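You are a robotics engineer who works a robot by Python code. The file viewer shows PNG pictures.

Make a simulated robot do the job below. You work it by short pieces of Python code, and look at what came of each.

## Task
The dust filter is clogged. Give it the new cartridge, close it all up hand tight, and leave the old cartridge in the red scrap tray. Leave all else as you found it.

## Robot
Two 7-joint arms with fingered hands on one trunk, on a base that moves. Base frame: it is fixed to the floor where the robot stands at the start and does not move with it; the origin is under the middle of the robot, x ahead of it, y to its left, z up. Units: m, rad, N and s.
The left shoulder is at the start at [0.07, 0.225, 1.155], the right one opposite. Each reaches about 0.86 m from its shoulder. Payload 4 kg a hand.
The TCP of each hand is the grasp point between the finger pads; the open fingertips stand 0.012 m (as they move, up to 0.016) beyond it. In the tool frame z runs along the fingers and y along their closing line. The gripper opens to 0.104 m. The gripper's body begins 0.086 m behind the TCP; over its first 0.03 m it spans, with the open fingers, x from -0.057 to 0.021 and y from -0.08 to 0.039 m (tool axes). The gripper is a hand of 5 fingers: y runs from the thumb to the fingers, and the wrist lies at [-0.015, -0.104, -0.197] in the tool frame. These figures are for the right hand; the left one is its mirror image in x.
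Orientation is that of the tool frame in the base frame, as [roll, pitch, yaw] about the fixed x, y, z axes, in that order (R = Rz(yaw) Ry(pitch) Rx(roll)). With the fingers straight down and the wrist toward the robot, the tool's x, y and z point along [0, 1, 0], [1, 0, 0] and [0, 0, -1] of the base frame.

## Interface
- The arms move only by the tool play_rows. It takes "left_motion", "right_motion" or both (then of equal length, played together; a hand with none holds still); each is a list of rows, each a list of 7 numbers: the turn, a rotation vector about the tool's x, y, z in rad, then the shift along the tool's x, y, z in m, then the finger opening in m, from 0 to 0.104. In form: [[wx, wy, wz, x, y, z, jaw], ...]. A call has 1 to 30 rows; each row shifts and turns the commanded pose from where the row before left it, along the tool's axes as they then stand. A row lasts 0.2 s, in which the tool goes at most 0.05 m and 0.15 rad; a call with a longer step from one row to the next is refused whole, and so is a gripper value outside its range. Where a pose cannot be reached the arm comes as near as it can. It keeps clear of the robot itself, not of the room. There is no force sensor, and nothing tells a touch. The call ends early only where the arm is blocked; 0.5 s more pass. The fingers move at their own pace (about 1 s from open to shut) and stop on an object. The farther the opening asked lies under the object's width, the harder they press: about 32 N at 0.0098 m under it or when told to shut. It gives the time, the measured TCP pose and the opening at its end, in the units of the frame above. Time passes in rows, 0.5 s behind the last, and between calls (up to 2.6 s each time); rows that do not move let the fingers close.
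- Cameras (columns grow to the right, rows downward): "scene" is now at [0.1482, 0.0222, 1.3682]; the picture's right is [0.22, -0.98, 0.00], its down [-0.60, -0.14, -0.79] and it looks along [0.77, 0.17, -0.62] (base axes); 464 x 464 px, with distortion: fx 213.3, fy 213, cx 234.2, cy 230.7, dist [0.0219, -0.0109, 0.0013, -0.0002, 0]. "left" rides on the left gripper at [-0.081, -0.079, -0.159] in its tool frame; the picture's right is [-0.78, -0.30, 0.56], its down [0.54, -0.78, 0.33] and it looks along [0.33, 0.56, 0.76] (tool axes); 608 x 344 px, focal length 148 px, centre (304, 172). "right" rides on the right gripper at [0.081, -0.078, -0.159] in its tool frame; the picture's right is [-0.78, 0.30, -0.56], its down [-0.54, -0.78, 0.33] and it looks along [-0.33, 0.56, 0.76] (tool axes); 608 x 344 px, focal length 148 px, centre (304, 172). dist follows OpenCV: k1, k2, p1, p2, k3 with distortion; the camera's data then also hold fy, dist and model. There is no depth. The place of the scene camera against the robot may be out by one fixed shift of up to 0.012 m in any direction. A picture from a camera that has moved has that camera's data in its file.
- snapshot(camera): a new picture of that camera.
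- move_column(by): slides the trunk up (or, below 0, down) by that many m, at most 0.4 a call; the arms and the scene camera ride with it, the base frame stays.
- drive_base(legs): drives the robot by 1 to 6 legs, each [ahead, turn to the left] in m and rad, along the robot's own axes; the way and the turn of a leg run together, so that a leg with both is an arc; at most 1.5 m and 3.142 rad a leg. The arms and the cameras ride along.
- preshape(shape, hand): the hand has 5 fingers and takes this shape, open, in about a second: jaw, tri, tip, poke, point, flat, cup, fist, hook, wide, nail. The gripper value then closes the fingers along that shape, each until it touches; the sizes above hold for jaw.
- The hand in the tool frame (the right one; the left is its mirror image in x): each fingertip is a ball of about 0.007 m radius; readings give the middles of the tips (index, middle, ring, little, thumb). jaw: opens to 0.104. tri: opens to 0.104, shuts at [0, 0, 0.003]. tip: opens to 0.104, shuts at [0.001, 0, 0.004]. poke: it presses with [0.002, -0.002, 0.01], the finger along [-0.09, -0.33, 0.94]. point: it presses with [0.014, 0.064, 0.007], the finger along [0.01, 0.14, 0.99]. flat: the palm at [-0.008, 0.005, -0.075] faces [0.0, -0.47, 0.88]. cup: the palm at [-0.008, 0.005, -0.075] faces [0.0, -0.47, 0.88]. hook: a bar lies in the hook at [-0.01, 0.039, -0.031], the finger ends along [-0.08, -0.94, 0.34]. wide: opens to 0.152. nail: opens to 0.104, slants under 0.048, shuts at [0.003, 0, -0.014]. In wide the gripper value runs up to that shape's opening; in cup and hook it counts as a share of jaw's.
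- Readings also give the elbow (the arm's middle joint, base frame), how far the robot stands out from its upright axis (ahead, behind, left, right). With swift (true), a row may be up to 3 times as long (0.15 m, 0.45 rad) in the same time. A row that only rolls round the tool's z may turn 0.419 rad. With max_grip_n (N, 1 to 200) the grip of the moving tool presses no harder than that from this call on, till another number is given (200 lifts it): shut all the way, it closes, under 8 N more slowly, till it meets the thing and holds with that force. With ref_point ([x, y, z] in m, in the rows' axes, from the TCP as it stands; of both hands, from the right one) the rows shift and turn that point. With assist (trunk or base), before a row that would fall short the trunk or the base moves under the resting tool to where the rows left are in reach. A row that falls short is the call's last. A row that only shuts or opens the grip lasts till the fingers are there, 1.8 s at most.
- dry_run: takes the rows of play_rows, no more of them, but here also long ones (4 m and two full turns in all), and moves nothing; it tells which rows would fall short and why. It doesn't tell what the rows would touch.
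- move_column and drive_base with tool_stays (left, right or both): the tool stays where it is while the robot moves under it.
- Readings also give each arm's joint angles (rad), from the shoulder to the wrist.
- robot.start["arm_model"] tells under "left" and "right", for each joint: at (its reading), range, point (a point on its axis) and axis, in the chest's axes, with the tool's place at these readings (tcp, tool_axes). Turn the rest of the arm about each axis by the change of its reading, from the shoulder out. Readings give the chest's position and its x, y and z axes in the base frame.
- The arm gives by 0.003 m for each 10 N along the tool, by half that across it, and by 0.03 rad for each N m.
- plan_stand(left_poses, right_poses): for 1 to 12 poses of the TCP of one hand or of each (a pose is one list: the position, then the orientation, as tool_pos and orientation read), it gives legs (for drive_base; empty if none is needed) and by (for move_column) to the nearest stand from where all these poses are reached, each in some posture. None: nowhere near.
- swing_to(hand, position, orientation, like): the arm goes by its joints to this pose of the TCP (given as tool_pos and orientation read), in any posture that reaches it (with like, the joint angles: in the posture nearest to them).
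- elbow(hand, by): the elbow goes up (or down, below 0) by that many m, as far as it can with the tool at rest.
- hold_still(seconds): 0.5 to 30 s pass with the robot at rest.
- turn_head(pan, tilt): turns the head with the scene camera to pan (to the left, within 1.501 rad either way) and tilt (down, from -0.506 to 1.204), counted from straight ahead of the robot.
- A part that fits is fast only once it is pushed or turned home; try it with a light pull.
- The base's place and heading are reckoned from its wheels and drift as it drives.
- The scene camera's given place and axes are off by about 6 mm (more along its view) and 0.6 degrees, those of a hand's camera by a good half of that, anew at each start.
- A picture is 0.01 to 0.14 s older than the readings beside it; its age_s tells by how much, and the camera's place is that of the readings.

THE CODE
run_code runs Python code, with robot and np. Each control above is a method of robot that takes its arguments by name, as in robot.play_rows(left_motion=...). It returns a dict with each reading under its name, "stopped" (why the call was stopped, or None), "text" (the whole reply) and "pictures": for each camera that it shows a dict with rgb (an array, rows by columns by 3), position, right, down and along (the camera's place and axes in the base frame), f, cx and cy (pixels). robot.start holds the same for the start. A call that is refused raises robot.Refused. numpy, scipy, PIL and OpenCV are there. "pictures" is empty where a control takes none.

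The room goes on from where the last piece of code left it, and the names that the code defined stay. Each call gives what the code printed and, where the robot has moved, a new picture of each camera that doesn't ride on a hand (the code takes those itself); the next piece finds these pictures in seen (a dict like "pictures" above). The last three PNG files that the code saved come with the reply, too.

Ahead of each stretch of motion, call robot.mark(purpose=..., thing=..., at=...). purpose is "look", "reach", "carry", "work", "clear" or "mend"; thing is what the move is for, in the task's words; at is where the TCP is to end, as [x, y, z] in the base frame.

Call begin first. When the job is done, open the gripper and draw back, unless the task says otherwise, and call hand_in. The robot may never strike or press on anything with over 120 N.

Request:
begin()

```text
The code runs in /workdir/runs/start0.
time: 0.0
left_tool_pos: [0.5096, 0.2868, 1.1727]
left_orientation: [-3.14, -0.001, 1.572]
left_gripper_width: 0.1036
left_shape: jaw
left_fingertips: [[-0.0064, 0.0582, 0.0029], [0.0106, 0.0594, 0.0041], [0.0283, 0.06, -0.0004], [0.0431, 0.0569, -0.0189], [0.0006, -0.0586, 0.0026]]
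left_joint angles: [1.391, 0.855, -0.555, 1.901, 1.157, -2.011, 0.684]
left_elbow: [0.2961, 0.4669, 1.1309]
right_tool_pos: [0.4972, -0.1049, 1.1878]
right_orientation: [-3.141, -0.001, 1.571]
right_gripper_width: 0.1035
right_shape: jaw
right_fingertips: [[0.0053, 0.0578, 0.0034], [-0.0114, 0.0585, 0.0044], [-0.0286, 0.059, 0.0003], [-0.0426, 0.057, -0.0187], [0.0003, -0.0592, 0.0021]]
right_joint angles: [1.78, 0.552, -1.054, 1.878, -1.859, 1.93, -1.965]
right_elbow: [0.3532, -0.3832, 1.2226]
trunk travel left (down, up): [-0.65, 0.29]
robot x, y, heading: [-0.0002, -0.0, 0.002]
stands out: [0.585, 0.27, 0.549, 0.458]
chest position: [-0.0004, -0.0001, 1.1559]
chest axes: [[1.0, 0.0, -0.0002], [0.0, 1.0, -0.0001], [0.0002, 0.0001, 1.0]]
head pan, tilt: [0.222, 0.663]
at 0 s; pictures: scene
```

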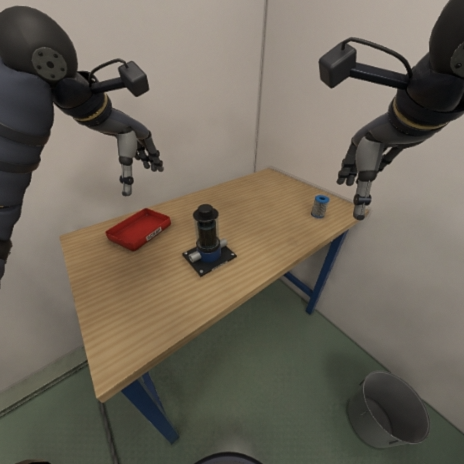

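```python
import numpy as np, cv2
from PIL import Image
print(robot.start.keys())
print(robot.start['text'])
print(robot.start['arm_model'])
p=robot.start['pictures']
for k,v in p.items():
    print(k,{a:b for a,b in v.items() if a!='rgb'})
im=p['scene']['rgb']
Image.fromarray(im).resize((1392,1392),Image.LANCZOS).save('s0.png')
Image.fromarray(im[180:300,160:280]).resize((1080,1080),Image.LANCZOS).save('s1.png')
```

```text
dict_keys(['stopped', 'text', 'time', 'left_tool_pos', 'left_orientation', 'left_gripper_width', 'left_shape', 'left_fingertips', 'left_joint angles', 'left_elbow', 'right_tool_pos', 'right_orientation', 'right_gripper_width', 'right_shape', 'right_fingertips', 'right_joint angles', 'right_elbow', 'trunk travel left (down, up)', 'robot x, y, heading', 'stands out', 'chest position', 'chest axes', 'head pan, tilt', 'pictures', 'arm_model'])
time: 0.0
left_tool_pos: [0.5096, 0.2868, 1.1727]
left_orientation: [-3.14, -0.001, 1.572]
left_gripper_width: 0.1036
left_shape: jaw
left_fingertips: [[-0.0064, 0.0582, 0.0029], [0.0106, 0.0594, 0.0041], [0.0283, 0.06, -0.0004], [0.0431, 0.0569, -0.0189], [0.0006, -0.0586, 0.0026]]
left_joint angles: [1.391, 0.855, -0.555, 1.901, 1.157, -2.011, 0.684]
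left_elbow: [0.2961, 0.4669, 1.1309]
right_tool_pos: [0.4972, -0.1049, 1.1878]
right_orientation: [-3.141, -0.001, 1.571]
right_gripper_width: 0.1035
right_shape: jaw
right_fingertips: [[0.0053, 0.0578, 0.0034], [-0.0114, 0.0585, 0.0044], [-0.0286, 0.059, 0.0003], [-0.0426, 0.057, -0.0187], [0.0003, -0.0592, 0.0021]]
right_joint angles: [1.78, 0.552, -1.054, 1.878, -1.859, 1.93, -1.965]
right_elbow: [0.3532, -0.3832, 1.2226]
trunk travel left (down, up): [-0.65, 0.29]
robot x, y, heading: [-0.0002, -0.0, 0.002]
stands out: [0.585, 0.27, 0.549, 0.458]
chest position: [-0.0004, -0.0001, 1.1559]
chest axes: [[1.0, 0.0, -0.0002], [0.0, 1.0, -0.0001], [0.0002, 0.0001, 1.0]]
head pan, tilt: [0.222, 0.663]
{'left': {'at': [1.39103, 0.85469, -0.55536, 1.90014, 1.15646, -2.0101, 0.68434], 'range': [[-1.15192, 2.96706], [-0.40143, 2.56563], [-2.56563, 2.56563], [0.03491, 2.51327], [-2.86234, 2.86234], [-2.00713, 2.00713], [-3.00197, 3.00197]], 'point': [[0.0698, 0.1549, 0.0001], [0.0698, 0.2249, 0.0001], [0.1337, 0.2996, -0.0115], [0.2938, 0.4669, -0.0233], [0.3398, 0.4223, 0.055], [0.4041, 0.3018, 0.2156], [0.4372, 0.3018, 0.1716]], 'axis': [[0.0, -1.0, -0.0001], [0.1786, -0.0001, 0.9839], [-0.6459, -0.7544, 0.1172], [0.5365, -0.5577, -0.6334], [-0.3051, 0.5716, -0.7617], [-0.5043, -0.7754, -0.3799], [-0.6014, -0.0003, 0.799]], 'slides': [False, False, False, False, False, False, False], 'tcp': [0.5084, 0.2868, 0.0183], 'tool_axes': [[-0.0009, 1.0, -0.0003], [1.0, 0.0009, -0.0005], [-0.0005, -0.0003, -1.0]]}, 'right': {'at': [1.78024, 0.55065, -1.05435, 1.87745, -1.85895, 1.93016, -1.96472], 'range': [[-1.15192, 2.96706], [-0.40143, 2.56563], [-2.56563, 2.56563], [0.03491, 2.51327], [-2.86234, 2.86234], [-2.00713, 2.00713], [-3.00197, 3.00197]], 'point': [[0.0698, -0.1551, 0.0001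], [0.0698, -0.2251, 0.0001], [0.1523, -0.2769, 0.0176], [0.3517, -0.383, 0.0701], [0.3771, -0.3027, 0.1263], [0.3928, -0.1205, 0.2311], [0.4259, -0.1205, 0.1872]], 'axis': [[0.0, -1.0, -0.0001], [0.208, 0.0001, -0.9781], [0.8335, -0.5233, 0.1772], [-0.4336, -0.4208, 0.7968], [0.0749, 0.8644, 0.4972], [-0.7377, 0.3835, -0.5556], [0.6018, 0.0005, -0.7987]], 'slides': [False, False, False, False, False, False, False], 'tcp': [0.4973, -0.1054, 0.0339], 'tool_axes': [[-0.0006, 1.0, 0.0002], [1.0, 0.0006, 0.0], [0.0, 0.0002, -1.0]]}}
scene {'position': array([0.1482, 0.0222, 1.3682]), 'right': array([ 0.2206, -0.9754,  0.    ]), 'down': array([-0.601 , -0.136 , -0.7876]), 'along': array([ 0.7682,  0.1737, -0.6162]), 'f': 213.3, 'cx': 234.2, 'cy': 230.7, 'fy': 213.0, 'dist': array([ 0.0219, -0.0109,  0.0013, -0.0002,  0.    ]), 'model': 'radial', 'age_s': 0.051}
right {'position': array([ 0.4188, -0.0239,  1.3481]), 'right': array([ 0.2973, -0.7756,  0.5569]), 'down': array([-0.7767, -0.5356, -0.3314]), 'along': array([ 0.5554, -0.3339, -0.7617]), 'f': 148.1, 'cx': 304.0, 'cy': 172.0, 'age_s': 0.03}
left {'position': array([0.4295, 0.2062, 1.3319]), 'right': array([-0.2944, -0.7775, -0.5557]), 'down': array([-0.7777,  0.5329, -0.3334]), 'along': array([ 0.5554,  0.3341, -0.7615]), 'f': 148.1, 'cx': 304.0, 'cy': 172.0, 'age_s': 0.038}
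at 0 s; pictures: s0.png, s1.png
```

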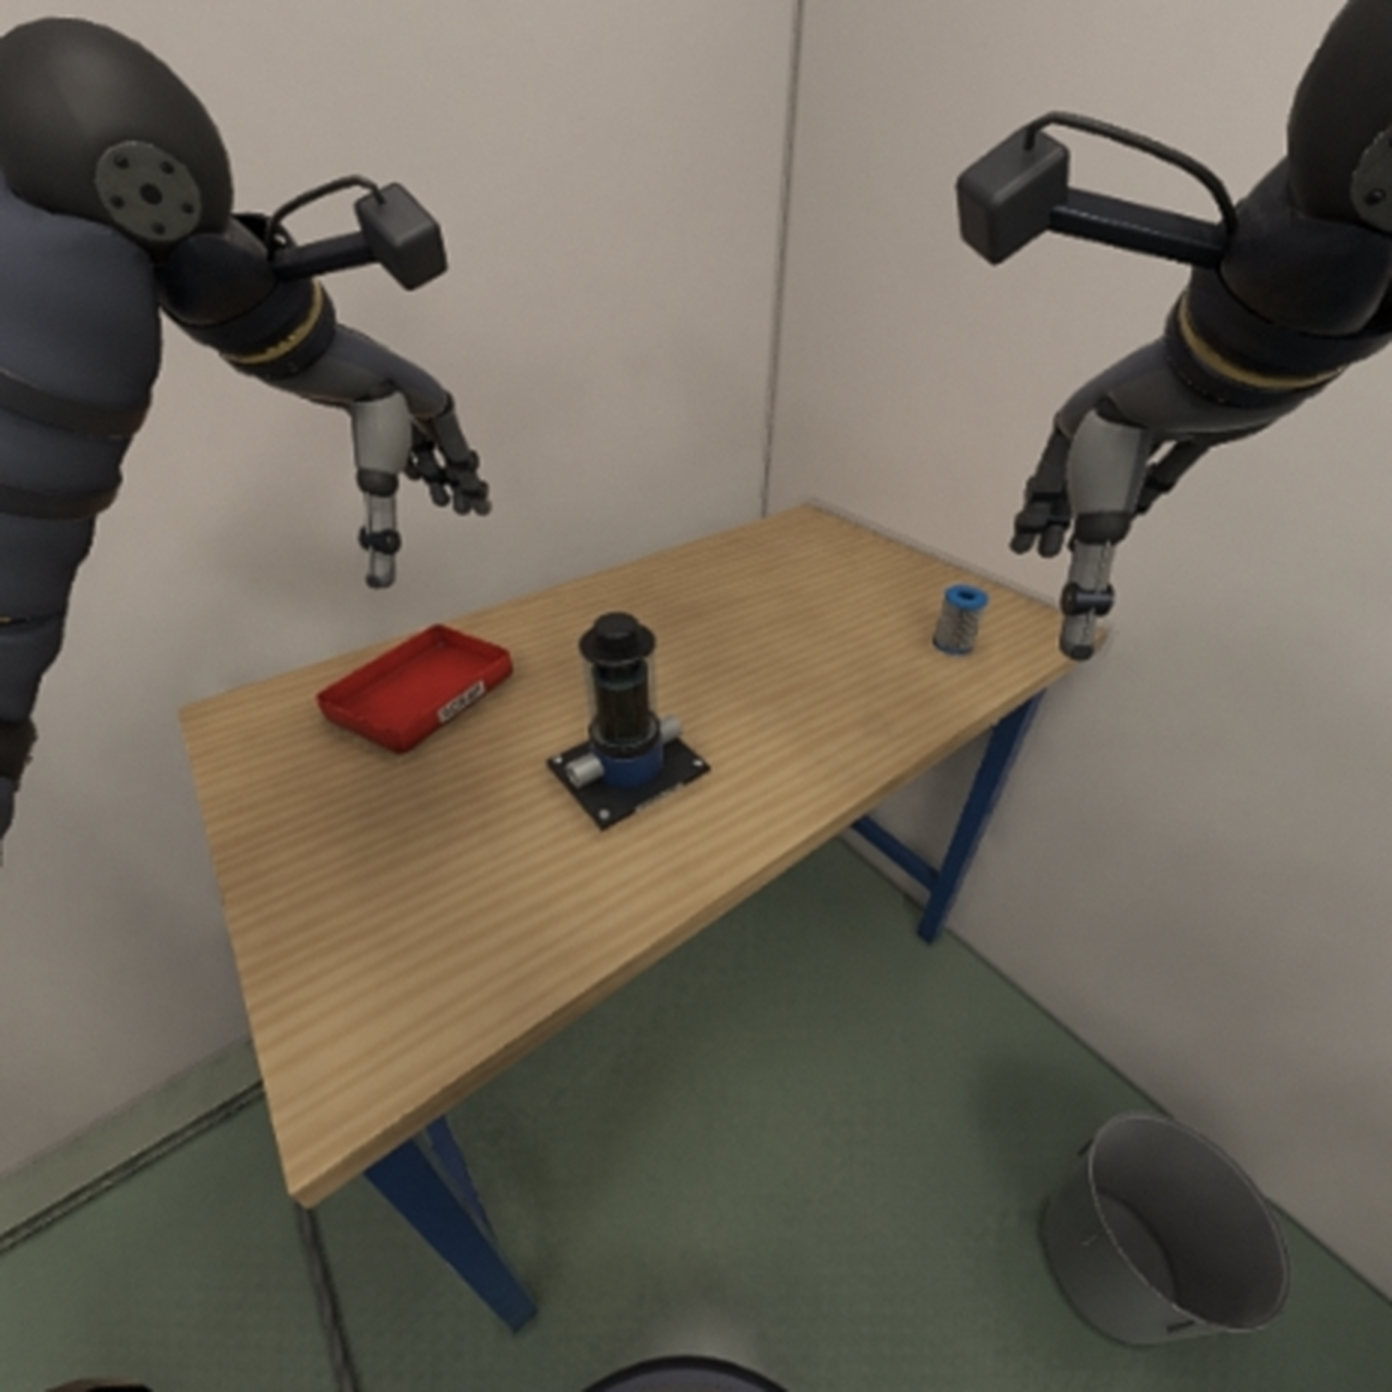

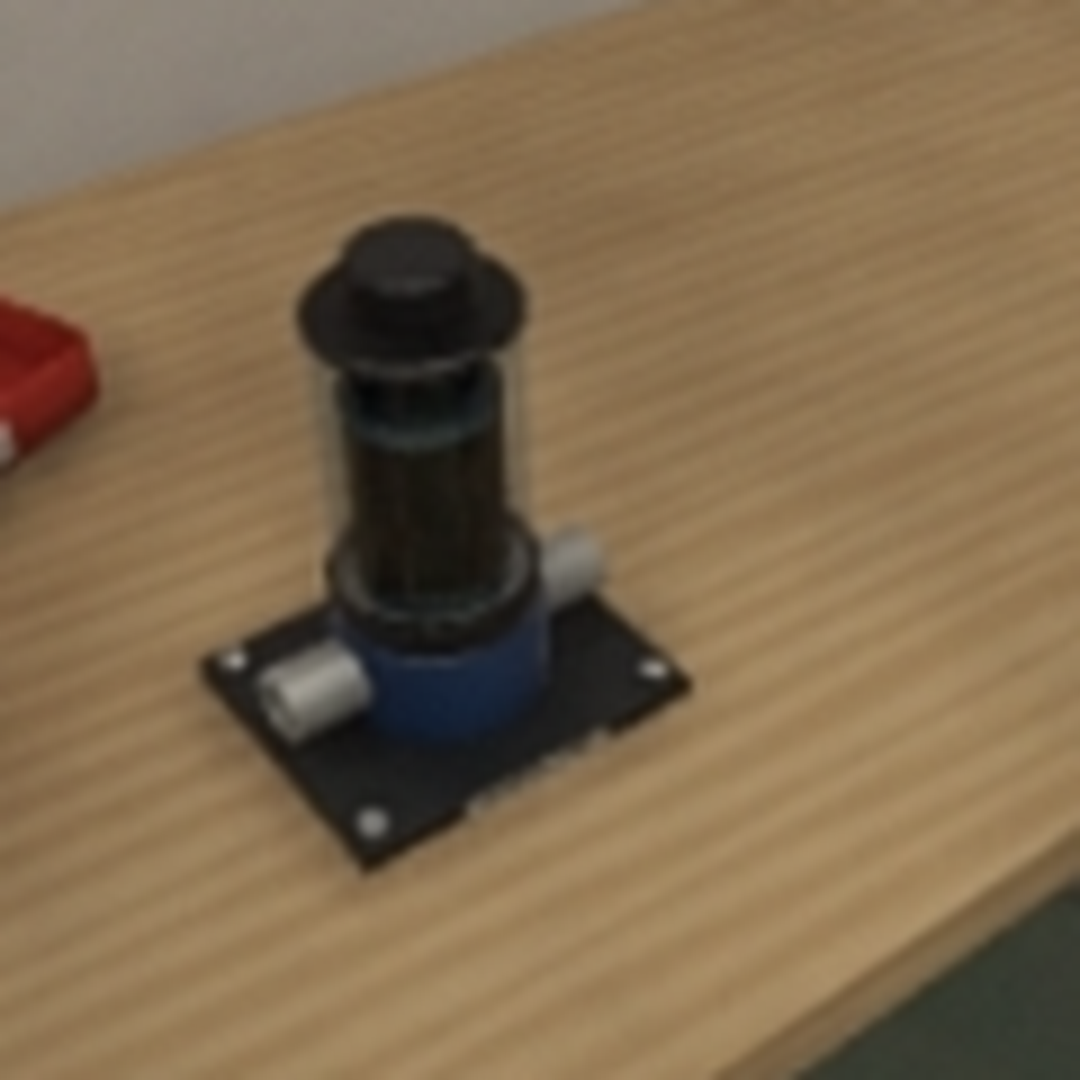

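```python
P0=robot.start['pictures']
for k in ['left','right']:
    Image.fromarray(P0[k]['rgb']).resize((1824,1032),Image.LANCZOS).save(f'h_{k}.png')
```

```text
at 0 s; pictures: h_left.png, h_right.png
```

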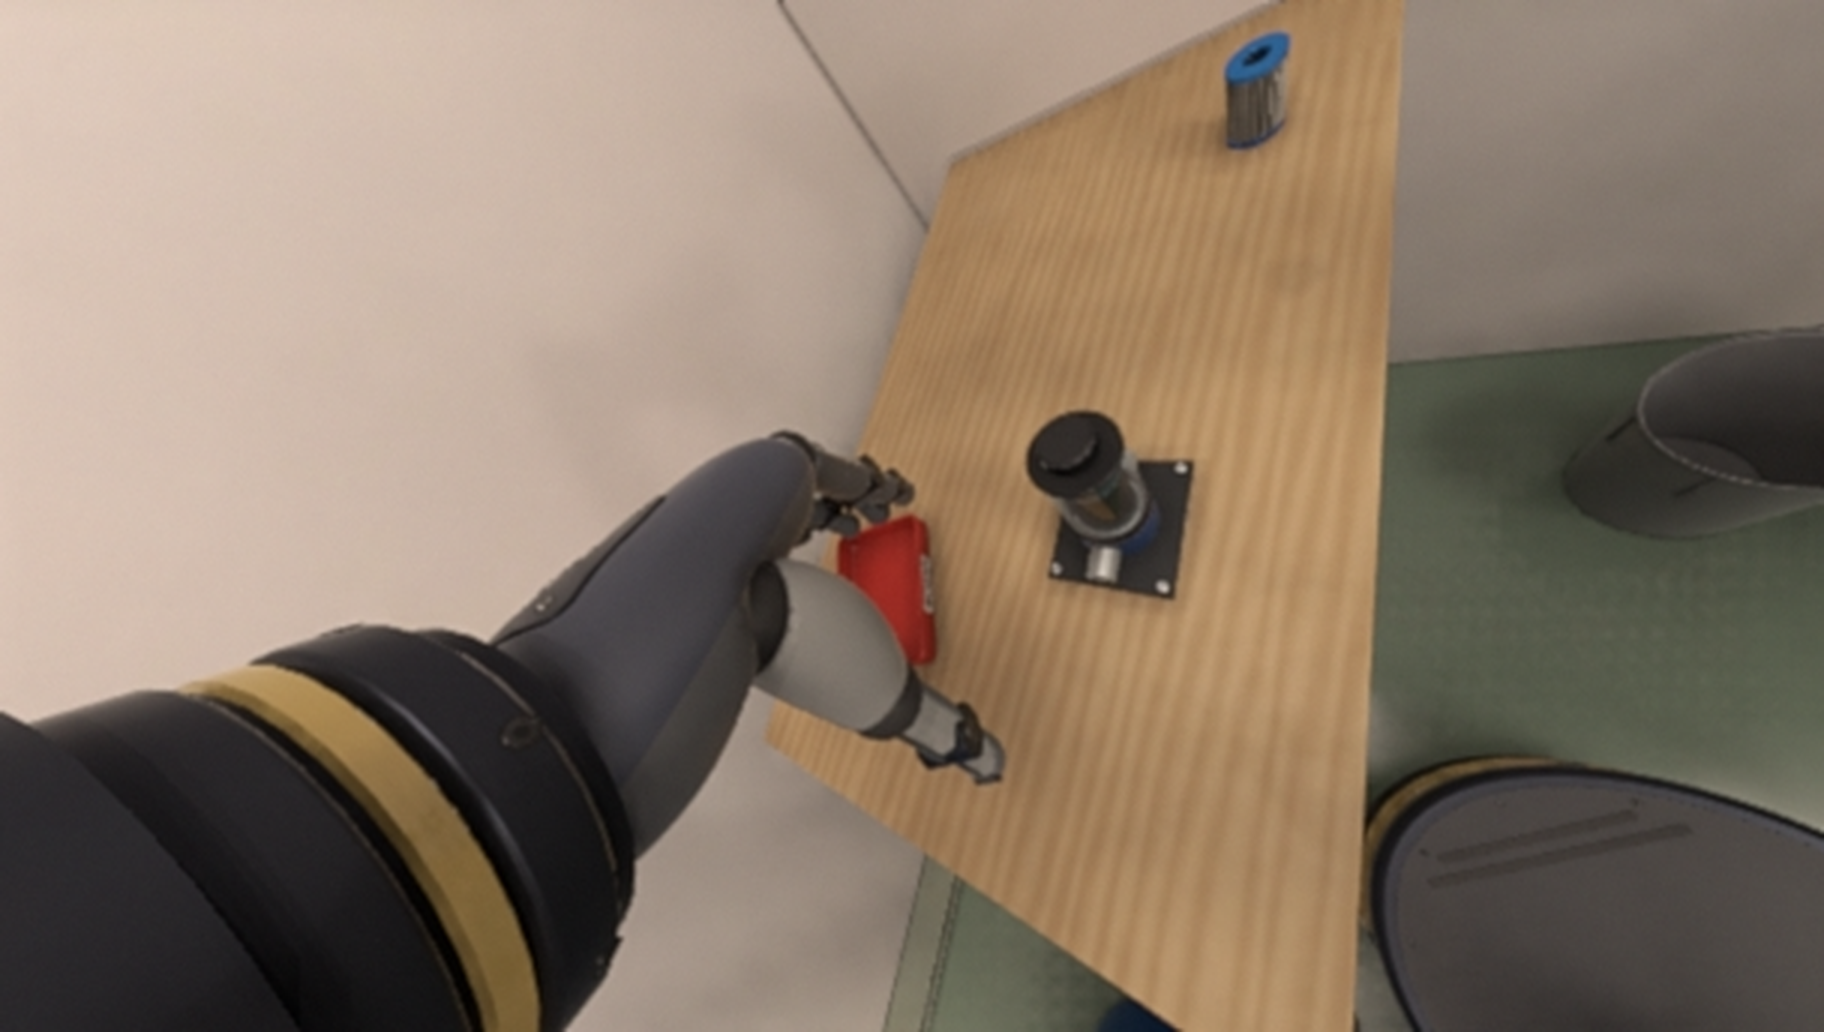

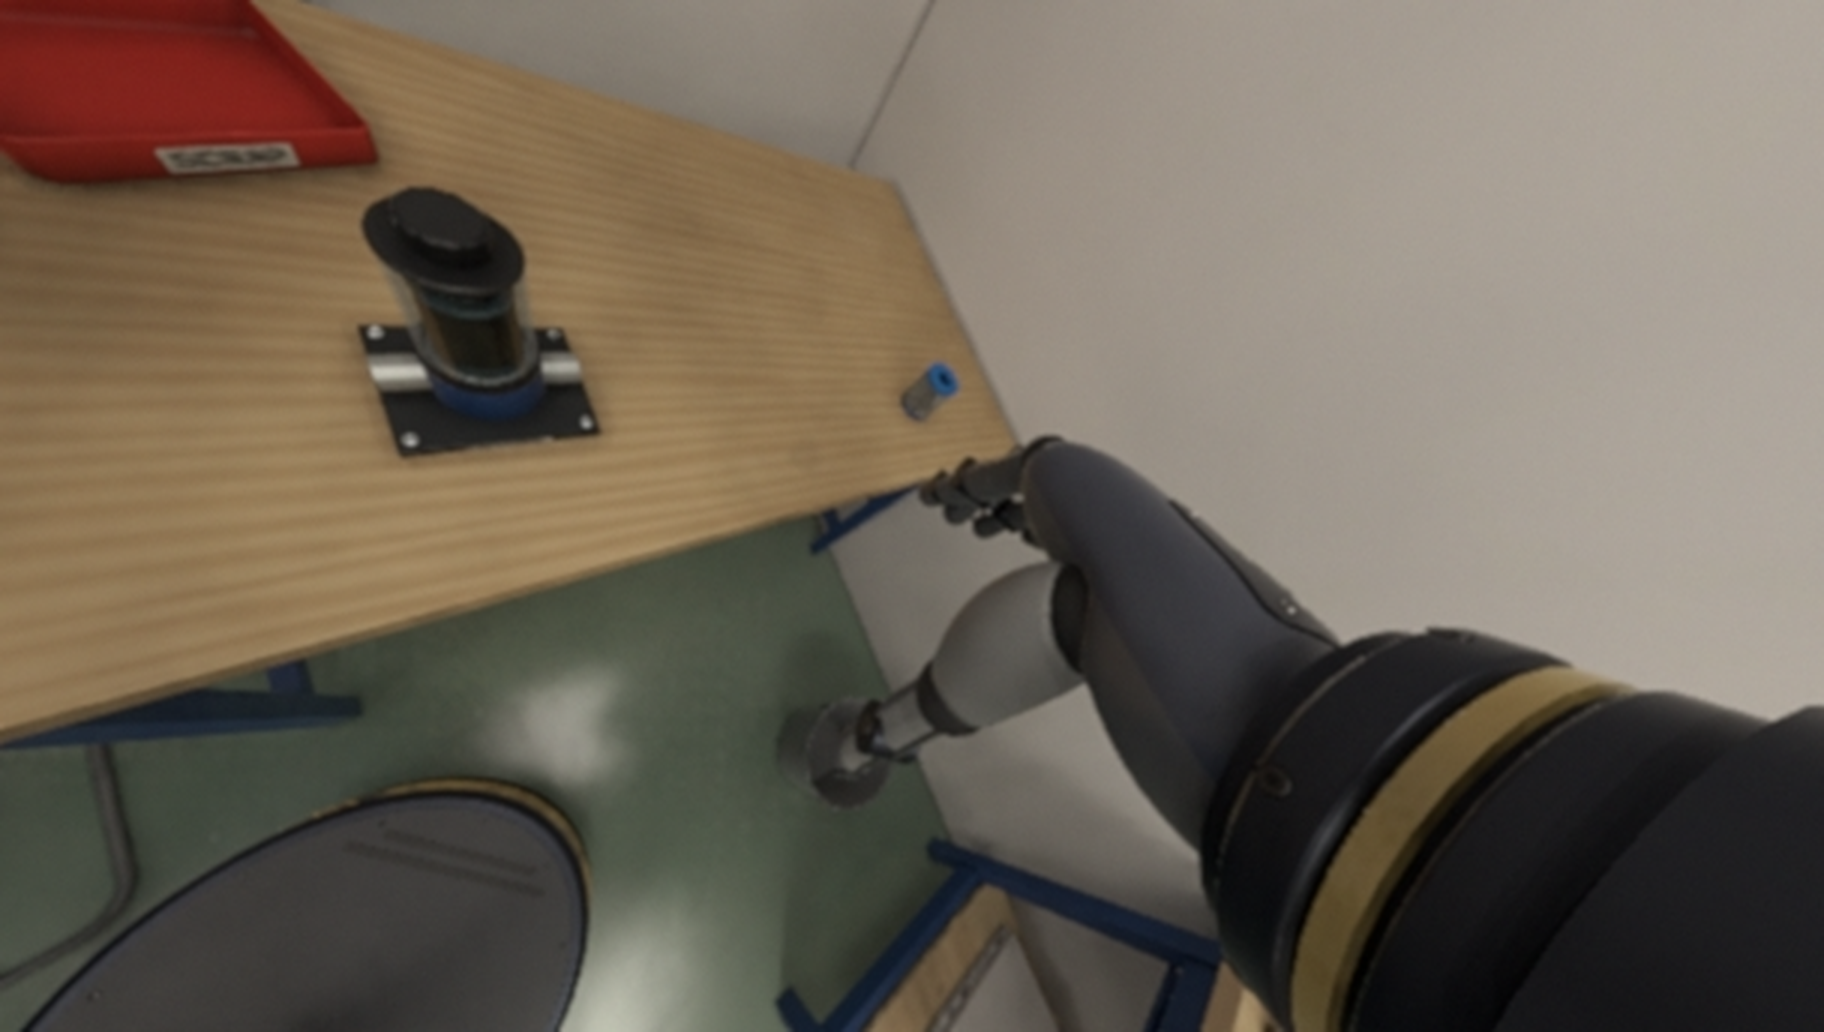

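```python
from scipy.spatial.transform import Rotation as Rot
from scipy.optimize import least_squares
np.set_printoptions(precision=4,suppress=True)
def camK(c):
    return np.array([[c['f'],0,c['cx']],[0,c.get('fy',c['f']),c['cy']],[0,0,1.]]), np.array(c.get('dist',np.zeros(5)),float)
def camR(c): return np.array([c['right'],c['down'],c['along']])
def ray(c,u,v):
    K,d=camK(c)
    x=cv2.undistortPoints(np.array([[[u,v]]],float),K,d)[0,0]
    r=camR(c).T@np.array([x[0],x[1],1]); return np.array(c['position']),r/np.linalg.norm(r)
def proj(c,X):
    K,d=camK(c); X=np.atleast_2d(X).astype(float)
    Xc=(X-np.array(c['position']))@camR(c).T
    uv,_=cv2.projectPoints(Xc,np.zeros(3),np.zeros(3),K,d)
    return uv[:,0,:]
def onz(c,u,v,z):
    o,r=ray(c,u,v); return o+r*(z-o[2])/r[2]
def tri(obs):
    A=np.zeros((3,3));b=np.zeros(3)
    for c,u,v in obs:
        o,r=ray(c,u,v);M=np.eye(3)-np.outer(r,r);A+=M;b+=M@o
    X=np.linalg.solve(A,b)
    return X,[np.round(proj(c,X)[0]-[u,v],1) for c,u,v in obs]
def crop(c,u0,v0,u1,v1,s,name,gamma=1.0,pts=None,grid=10):
    im=c['rgb'][v0:v1,u0:u1].astype(np.float32)/255
    im=(np.clip(im,0,1)**gamma*255).astype(np.uint8)
    big=cv2.resize(im,None,fx=s,fy=s,interpolation=cv2.INTER_CUBIC)
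    f=lambda u,v:(int(round((u-u0+.5)*s-.5)),int(round((v-v0+.5)*s-.5)))
    if grid:
        for u in range((u0//grid+1)*grid,u1,grid):
            x,_=f(u,0);cv2.line(big,(x,0),(x,8),(255,255,0),1);cv2.putText(big,str(u),(x-12,20),0,.4,(255,255,0),1)
        for v in range((v0//grid+1)*grid,v1,grid):
            _,y=f(0,v);cv2.line(big,(0,y),(8,y),(255,255,0),1);cv2.putText(big,str(v),(10,y+4),0,.4,(255,255,0),1)
    if pts is not None:
        for u,v in pts: cv2.circle(big,f(u,v),1,(0,255,0),-1)
    if name: Image.fromarray(big).save(name)
    return big
S,L,Rr=P0['scene'],P0['left'],P0['right']
t=lambda x:(x+.5)/3-.5
s1=lambda x,y:(160+(x+.5)/9-.5,180+(y+.5)/9-.5)
pts={
'bolt_nl':[(S,*s1(373,823)),(L,t(1162),t(586)),(Rr,t(410),t(439))],
'bolt_nr':[(S,*s1(654,668)),(L,t(1181),t(467)),(Rr,t(586),t(423))],
'bolt_fl':[(S,*s1(234,660)),(L,t(1056),t(568)),(Rr,t(375),t(331))],
'knob':[(S,*s1(410,255)),(L,t(1066),t(443)),(Rr,t(437),t(220))],
'cart_top':[(S,t(966),t(596)),(L,t(1258),t(56)),(Rr,t(942),t(380))],
'tablecorner_far':[(S,t(806),t(503)),(L,t(951),t(162)),(Rr,t(893),t(183))],
'tablecorner_fl':[(S,t(181),t(712)),(L,t(765),t(738))],
'tray_nr':[(S,t(511),t(654)),(L,t(921),t(518)),(Rr,t(366),t(126))],
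}
for k,o in pts.items(): print(k,*tri(o))
```

```text
bolt_nl [0.5381 0.2018 0.8878] [array([2.8, 0.4]), array([-1.6, -0.1]), array([-4. , -0.4])]
bolt_nr [0.6243 0.1276 0.8918] [array([2.7, 0.4]), array([-1.1,  0.1]), array([-2.9, -0.9])]
bolt_fl [0.6007 0.2763 0.8864] [array([2.7, 0.4]), array([-1.5,  0.1]), array([-3.8, -0.6])]
knob [0.6106 0.2007 1.0583] [array([2.4, 1.4]), array([-1.3, -0.7]), array([-4.9, -2.7])]
cart_top [ 0.9215 -0.1515  0.9639] [array([2. , 0.2]), array([ 0.3, -0.1]), array([-1.4, -1.3])]
tablecorner_far [1.3736 0.0786 0.8902] [array([2.8, 0.4]), array([-0.6, -0.2]), array([-2.2, -1.7])]
tablecorner_fl [0.5931 0.753  0.8707] [array([3.4, 0.8]), array([-2.1,  1.7])]
tray_nr [0.7342 0.3867 0.9165] [array([3.1, 0.7]), array([-2.5, -0.9]), array([-5.5,  0.4])]
at 0 s; pictures: none, as the robot has not moved
```

```python
a=crop(S,180,195,240,280,10,None,gamma=.55)
b=crop(Rr,110,55,205,160,8,None,gamma=.55)
c=crop(L,335,130,405,205,11,None,gamma=.55)
H=max(x.shape[0] for x in (a,b,c))
pad=lambda x:np.pad(x,((0,H-x.shape[0]),(0,0),(0,0)))
Image.fromarray(np.hstack([pad(a),pad(b),pad(c)])).save('f.png')
zt=0.88
for n,(u,v,z) in dict(near_left=(297,1193,zt),near_right=(1112,633,zt),far_left=(181,712,zt),far_right=(806,503,zt),edge_mid=(700,910,zt),
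   legL_foot=(525,1325,0),legR_foot=(930,938,0),bucket_bottom=(1130,1260,0),bucket_top=(1187,1222,.28),base_front=(690,1357,.3),wall1=(1392,1340,0),
   tray1=(320,697,.915),tray2=(440,626,.915),tray3=(512,654,.915),tray4=(402,735,.915)).items():
    print(n,onz(S,t(u),t(v),z))
for n,(u,v,z) in dict(foot=(935,850,0.02),foot2=(785,995,.02),legL=(355,705,0.02),base1=(480,785,.3),base2=(585,900,.3),base3=(200,875,.3)).items():
    print('R',n,onz(Rr,t(u),t(v),z))
print(tri([(S,t(690),t(1357)),(Rr,t(480),t(785))]))
```

```text
near_left [0.2147 0.2937 0.88  ]
near_right [ 1.0167 -0.3668  0.88  ]
far_left [0.5861 0.7549 0.88  ]
far_right [1.4029 0.0966 0.88  ]
edge_mid [0.46   0.0959 0.88  ]
legL_foot [0.2688 0.3283 0.    ]
legR_foot [ 1.0698 -0.3082  0.    ]
bucket_bottom [ 0.5548 -0.5936  0.    ]
bucket_top [ 0.5306 -0.553   0.28  ]
base_front [0.2597 0.0633 0.3   ]
wall1 [ 0.5337 -0.9614  0.    ]
tray1 [0.6108 0.5726 0.915 ]
tray2 [0.7773 0.5219 0.915 ]
tray3 [0.7379 0.4    0.915 ]
tray4 [0.5731 0.4449 0.915 ]
R foot [ 0.4026 -1.0698  0.02  ]
R foot2 [ 0.0388 -0.7371  0.02  ]
R legL [0.2972 0.3191 0.02  ]
R base1 [0.2775 0.045  0.3   ]
R base2 [ 0.1791 -0.1842  0.3   ]
R base3 [0.1203 0.2374 0.3   ]
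(array([0.2673, 0.0584, 0.2179]), [array([2.1, 1. ]), array([-1.6, -0.7])])
at 0 s; pictures: none, as the robot has not moved
```

View /workdir/runs/start0/f.png

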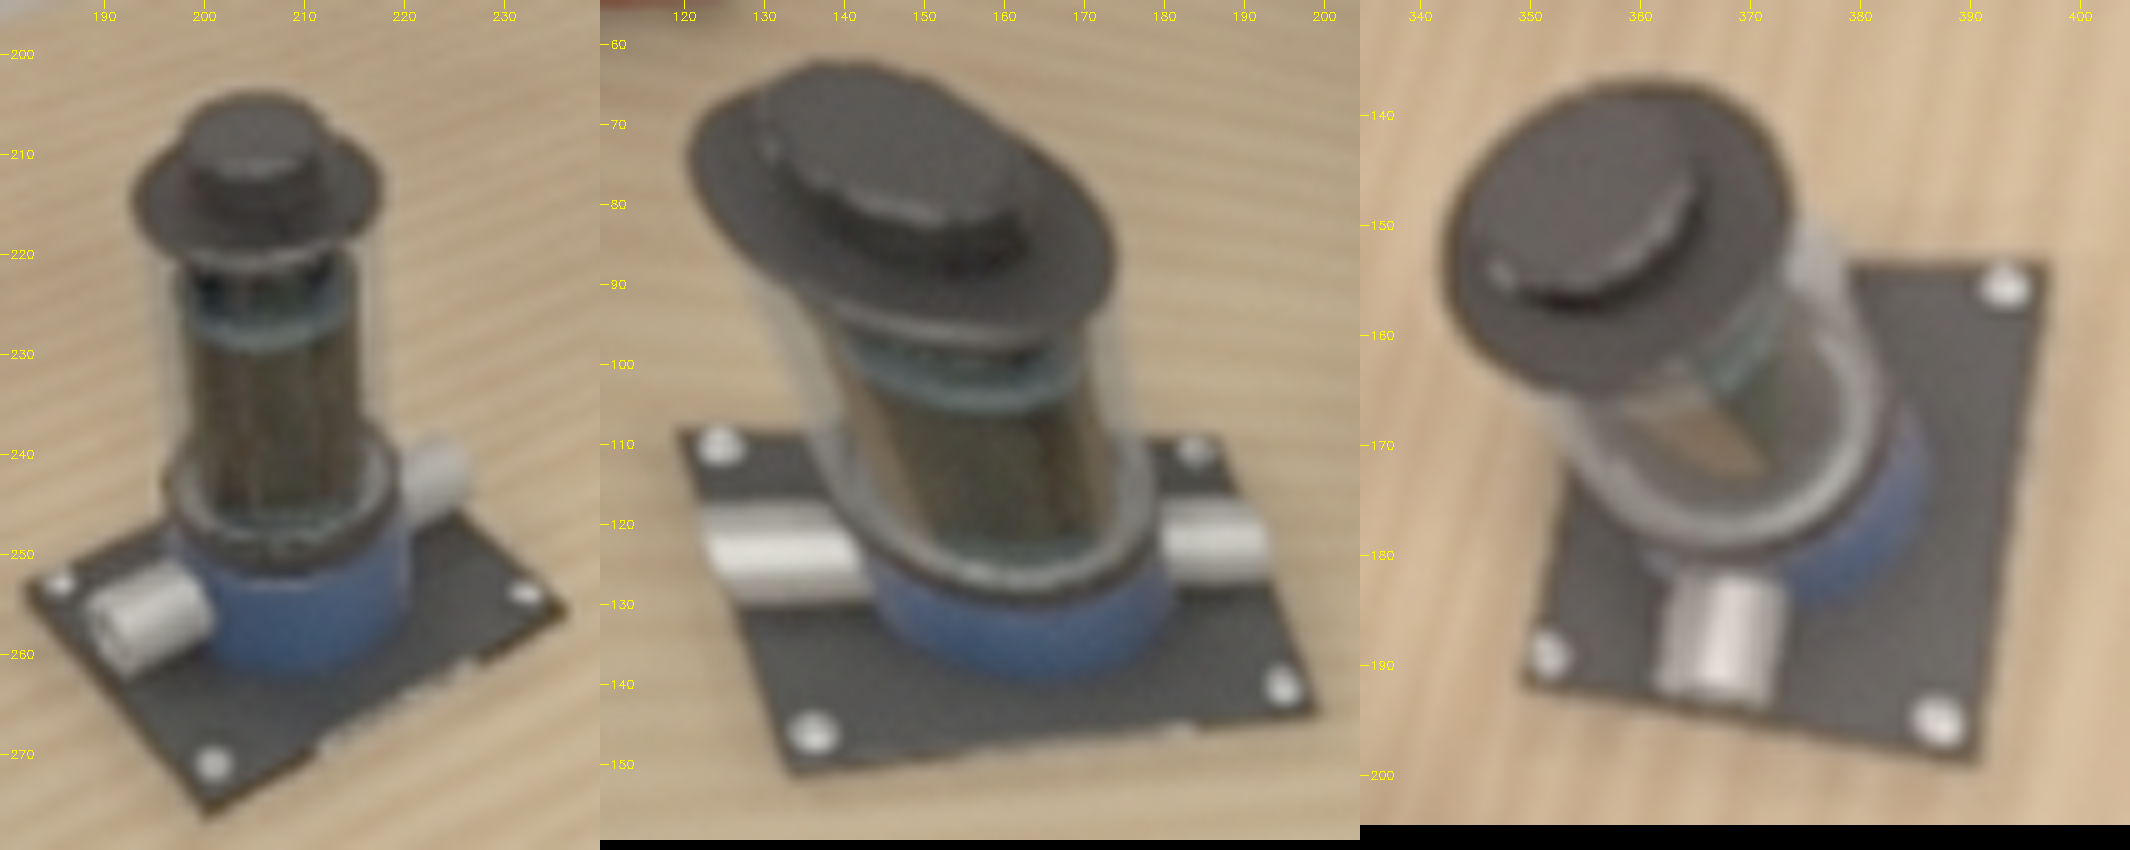

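```python
AM=robot.start['arm_model']
def fk(hand,q,full=False):
    m=AM[hand];R=np.eye(3);p=np.zeros(3);ps=[];ax=[]
    for i in range(7):
        a=np.array(m['axis'][i]);a=a/np.linalg.norm(a);pt=np.array(m['point'][i])
        ps.append(R@pt+p);ax.append(R@a)
        th=q[i]-m['at'][i]
        Kx=np.array([[0,-a[2],a[1]],[a[2],0,-a[0]],[-a[1],a[0],0]])
        Ri=np.eye(3)+np.sin(th)*Kx+(1-np.cos(th))*Kx@Kx
        p=R@(pt-Ri@pt)+p;R=R@Ri
    T=R@np.array(m['tcp'])+p;Rt=R@np.array(m['tool_axes']).T
    return (T,Rt,np.array(ps),np.array(ax)) if full else (T,Rt)
def ik(hand,pos,R,q0,it=60,margin=.03):
    rg=np.array(AM[hand]['range']);q=np.array(q0,float)
    for _ in range(it):
        T,Rt,ps,ax=fk(hand,q,True)
        e=np.r_[pos-T,.2*Rot.from_matrix(R@Rt.T).as_rotvec()]
        if np.linalg.norm(e)<2e-4: return q,True
        J=np.vstack([np.cross(ax,T-ps).T,.2*ax.T])
        w=np.ones(7)
        for k in range(3):
            Jw=J*w
            dq=w*(Jw.T@np.linalg.solve(Jw@Jw.T+1e-4*np.eye(6),e))
            bad=((q+dq<rg[:,0]+margin)&(dq<0))|((q+dq>rg[:,1]-margin)&(dq>0))
            if not (bad&(w>0)).any():break
            w[bad]=0
        n=np.abs(dq).max()
        if n>.3:dq*=.3/n
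        q=np.clip(q+dq,rg[:,0]+margin,rg[:,1]-margin)
    return q,False
def Rdown(yaw): # yaw 0: wrist toward -x; positive = counter-clockwise from above
    return Rot.from_euler('xyz',[np.pi,0,np.pi/2+yaw]).as_matrix()
def yawrange(hand,pos):
    q0=np.array(AM[hand]['at']); y0=-.5 if hand=='left' else .5
    q,ok=ik(hand,pos,Rdown(y0),q0,200)
    if not ok: return None
    out=[]
    for s in(-1,1):
        qq=q.copy();y=y0
        while abs(y)<6:
            q2,ok=ik(hand,pos,Rdown(y+s*.1),qq)
            if not ok or np.abs(q2-qq).max()>.5:break
            qq=q2;y+=s*.1
        out.append(round(np.degrees(y)))
    return out
for hand,sg in(('left',1),('right',-1)):
  for dz in(-.1,-.25,-.38):
    for x in(.36,.44,.52):
        print(hand,dz,x,[yawrange(hand,np.array([x,sg*y,dz])) for y in(-.1,0,.1,.2)])
```

```text
left -0.1 0.36 [[-252, 80], [-264, 109], None, None]
left -0.1 0.44 [[-201, 86], [-235, 120], [-235, 120], [-229, 120]]
left -0.1 0.52 [[-155, 69], [-183, 126], [-212, 126], [-201, 132]]
left -0.25 0.36 [[-269, 57], [-275, 52], None, None]
left -0.25 0.44 [[-229, 80], [-252, 74], [-252, 74], [-241, 86]]
left -0.25 0.52 [[-160, 74], [-223, 120], [-223, 115], [-218, 120]]
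left -0.38 0.36 [[-264, 63], [-275, 57], [-281, 74], [-275, 86]]
left -0.38 0.44 [[-201, 40], [-246, 52], [-246, 74], [-235, 92]]
left -0.38 0.52 [[-143, 63], [-212, 63], [-218, 80], [-212, 97]]
right -0.1 0.36 [[-309, 86], [-309, 80], None, None]
right -0.1 0.44 [[-86, 74], [-304, 69], [-298, 57], [-304, 46]]
right -0.1 0.52 [[-69, 63], [-126, 57], [-309, 52], [-309, 40]]
right -0.25 0.36 [[-304, 86], None, None, None]
right -0.25 0.44 [[-97, 74], [-286, 69], [-286, 57], [-298, 46]]
right -0.25 0.52 [[-74, 63], [-298, 57], [-298, 52], [-304, 40]]
right -0.38 0.36 [[-292, 97], [-304, 92], None, [23, 52]]
right -0.38 0.44 [[-86, 80], [-309, 80], [-321, 69], [-304, 46]]
right -0.38 0.52 [[-63, 69], [-315, 63], [-327, 52], [-309, 40]]
at 0 s; pictures: none, as the robot has not moved
```

```python
last=robot.start
def pose(hand,r=None):
    r=r or last
    return np.array(r[hand+'_tool_pos']),Rot.from_euler('xyz',r[hand+'_orientation']).as_matrix()
def row(p0,R0,p1,R1,jaw):
    return [*Rot.from_matrix(R0.T@R1).as_rotvec(),*(R0.T@(p1-p0)),jaw]
def yawof(R): return np.arctan2(R[1,1],R[0,1])
def dry_yaw(hand,pos,y0,y1,n=20):
    p,R=pose(hand)
    ys=np.linspace(0,y0,6)[1:]
    rows=[];p0,R0=p,R
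    for i,y in enumerate(ys):
        p1=p+(pos-p)*(i+1)/5;R1=Rdown(y);rows.append(row(p0,R0,p1,R1,.06));p0,R0=p1,R1
    for y in np.linspace(y0,y1,n+1)[1:]:
        R1=Rdown(y);rows.append(row(p0,R0,p0,R1,.06));R0=R1
    r=robot.dry_run(**{hand+'_motion':[list(map(float,x)) for x in rows]})
    return r
r=dry_yaw('left',np.array([.46,.12,1.05]),np.radians(-180),np.radians(120))
print(r.keys());print(r['text'])
r=dry_yaw('left',np.array([.46,.12,1.05]),np.radians(-120),np.radians(120))
print(r['text'])
```

```text
dict_keys(['stopped', 'text', 'every row is in reach', 'left fingertips at the last pose, as now bent (base frame)', 'pictures'])
every row is in reach
left fingertips at the last pose, as now bent (base frame): [[0.436, 0.173, 1.048], [0.42, 0.165, 1.047], [0.405, 0.158, 1.051], [0.394, 0.148, 1.07], [0.489, 0.069, 1.049]]
every row is in reach
left fingertips at the last pose, as now bent (base frame): [[0.435, 0.173, 1.048], [0.42, 0.165, 1.047], [0.405, 0.158, 1.051], [0.393, 0.148, 1.07], [0.489, 0.069, 1.049]]
at 0 s; pictures: scene
```

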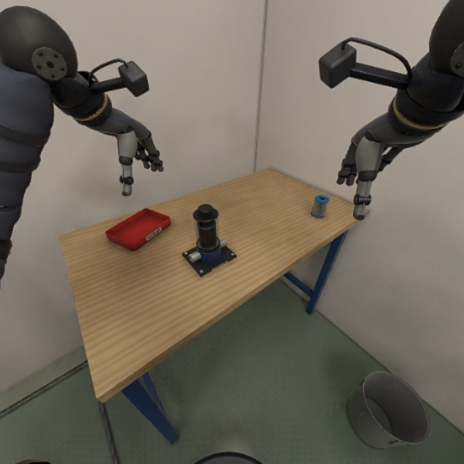

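```python
import re
def dry_range(hand,pos):
    out=[]
    for s in(-1,1):
        p,R=pose(hand);rows=[row(p,R,pos,Rdown(0),.06)]
        for i in range(24): rows.append([0,0,-s*np.radians(12),0,0,0,.06])
        r=robot.dry_run(**{hand+'_motion':[list(map(float,x)) for x in rows]})
        out.append(r['text'][:110].replace('\n',' '))
    return out
for hand,pos in [('left',[.44,.1,1.05]),('left',[.5,.1,1.05]),('left',[.44,.2,1.05]),('left',[.44,.1,.92]),('right',[.44,-.1,1.05]),('right',[.44,0,1.05]),('right',[.44,.1,1.05]),('right',[.44,0,.92])]:
    print(hand,pos,*dry_range(hand,np.array(pos)),sep='\n   ')
```

```text
left
   [0.44, 0.1, 1.05]
   left hand would fall short: row 22, 23, 24, 25 (row 22: joint 6, 7 at its end (1 is at the shoulder); short by
   left hand would fall short: row 13, 14, 15, 16, 17, 18, 19, 20, 21, 22, 23, 24, 25 (row 13: joint 3, 7 at its 
left
   [0.5, 0.1, 1.05]
   left hand would fall short: row 21, 22, 23, 24, 25 (row 21: joint 6, 7 at its end (1 is at the shoulder); shor
   left hand would fall short: row 13, 14, 15, 16, 17, 18, 19, 20, 21, 22, 23, 24, 25 (row 13: joint 3, 7 at its 
left
   [0.44, 0.2, 1.05]
   left hand would fall short: row 21, 22, 23, 24, 25 (row 21: joint 6, 7 at its end (1 is at the shoulder); shor
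   left hand would fall short: row 13, 14, 15, 16, 17, 18, 19, 20, 21, 22, 23, 24, 25 (row 13: joint 3, 7 at its 
left
   [0.44, 0.1, 0.92]
   left hand would fall short: row 23, 24, 25 (row 23: joint 6, 7 at its end (1 is at the shoulder); short by 0.0
   left hand would fall short: row 11, 12, 13, 14, 15, 16, 17, 18, 19, 20, 21, 22, 23, 24, 25 (row 11: joint 3, 7
right
   [0.44, -0.1, 1.05]
   every row is in reach right fingertips at the last pose, as now bent (base frame): [[0.453, -0.044, 1.048], [0
   right hand would fall short: row 7, 8, 9, 10, 11, 12, 13, 14, 15, 16, 17, 18, 19, 20, 21 (row 7: joint 7 at it
right
   [0.44, 0, 1.05]
   every row is in reach right fingertips at the last pose, as now bent (base frame): [[0.453, 0.056, 1.048], [0.
   right hand would fall short: row 8, 9, 10, 11, 12, 13, 14, 15, 16, 17, 18, 19, 20, 21, 22 (row 8: joint 7 at i
right
   [0.44, 0.1, 1.05]
   right hand would fall short: row 8, 9, 10, 11, 12, 13, 14, 15, 16, 17, 18, 19, 20, 21, 22, 23, 24 (row 8: the 
   right hand would fall short: row 8, 9, 10, 11, 12, 13, 14, 15, 16, 17, 18, 19, 20, 21, 22, 23, 24 (row 8: join
right
   [0.44, 0, 0.92]
   every row is in reach right fingertips at the last pose, as now bent (base frame): [[0.453, 0.056, 0.918], [0.
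   right hand would fall short: row 8, 9, 10, 11, 12, 13, 14, 15, 16, 17, 18, 19, 20, 21, 22 (row 8: joint 7 at i
at 0 s; pictures: scene
```

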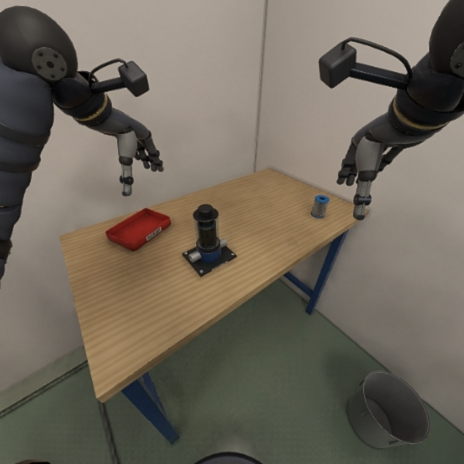

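```python
LOG=[]
def snap(tag,cams=('scene','left','right')):
    d={}
    for c in cams:
        r=robot.snapshot(camera=c); d[c]=r['pictures'][c]
    LOG.append(dict(tag=tag,pics=d,state=last)); return d
def show(r,keys=('time','left_tool_pos','left_orientation','left_gripper_width','right_tool_pos','right_orientation','right_gripper_width','stopped')):
    print({k:r.get(k) for k in keys})
LOG.append(dict(tag='start',pics=P0,state=robot.start))
robot.mark(purpose='reach',thing='dust filter',at=[0.61,0.20,1.05])
last=robot.drive_base(legs=[[0.0,-0.346],[0.236,0.0],[0.0,0.782]])
print(last['text'])
V1=snap('stand')
for k in V1: Image.fromarray(V1[k]['rgb']).resize((V1[k]['rgb'].shape[1]*3,V1[k]['rgb'].shape[0]*3),Image.LANCZOS).save(f'v_{k}.png')
```

```text
time: 5.2
left_tool_pos: [0.5552, 0.4001, 1.1728]
left_orientation: [-3.139, 0.0, 2.015]
left_gripper_width: 0.1036
left_shape: jaw
left_fingertips: [[-0.0064, 0.0582, 0.0029], [0.0106, 0.0594, 0.0041], [0.0283, 0.06, -0.0004], [0.0431, 0.0569, -0.0189], [0.0006, -0.0586, 0.0026]]
left_joint angles: [1.391, 0.853, -0.555, 1.899, 1.155, -2.011, 0.684]
left_elbow: [0.2886, 0.4724, 1.1305]
right_tool_pos: [0.713, 0.0402, 1.1886]
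right_orientation: [3.14, -0.001, 2.015]
right_gripper_width: 0.1039
right_shape: jaw
right_fingertips: [[0.0053, 0.0578, 0.0034], [-0.0114, 0.0585, 0.0044], [-0.0286, 0.059, 0.0003], [-0.0426, 0.057, -0.0187], [0.0003, -0.0592, 0.0021]]
right_joint angles: [1.78, 0.552, -1.054, 1.878, -1.859, 1.93, -1.963]
right_elbow: [0.6994, -0.2722, 1.2237]
trunk travel left (down, up): [-0.65, 0.29]
robot x, y, heading: [0.2232, -0.0796, 0.435]
stands out: [0.585, 0.27, 0.549, 0.457]
chest position: [0.2178, -0.0768, 1.1548]
chest axes: [[0.904, 0.4276, -0.0002], [-0.4276, 0.904, -0.0004], [0.0, 0.0004, 1.0]]
head pan, tilt: [0.222, 0.663]
at 5 s; pictures: scene, v_scene.png, v_left.png, v_right.png
```

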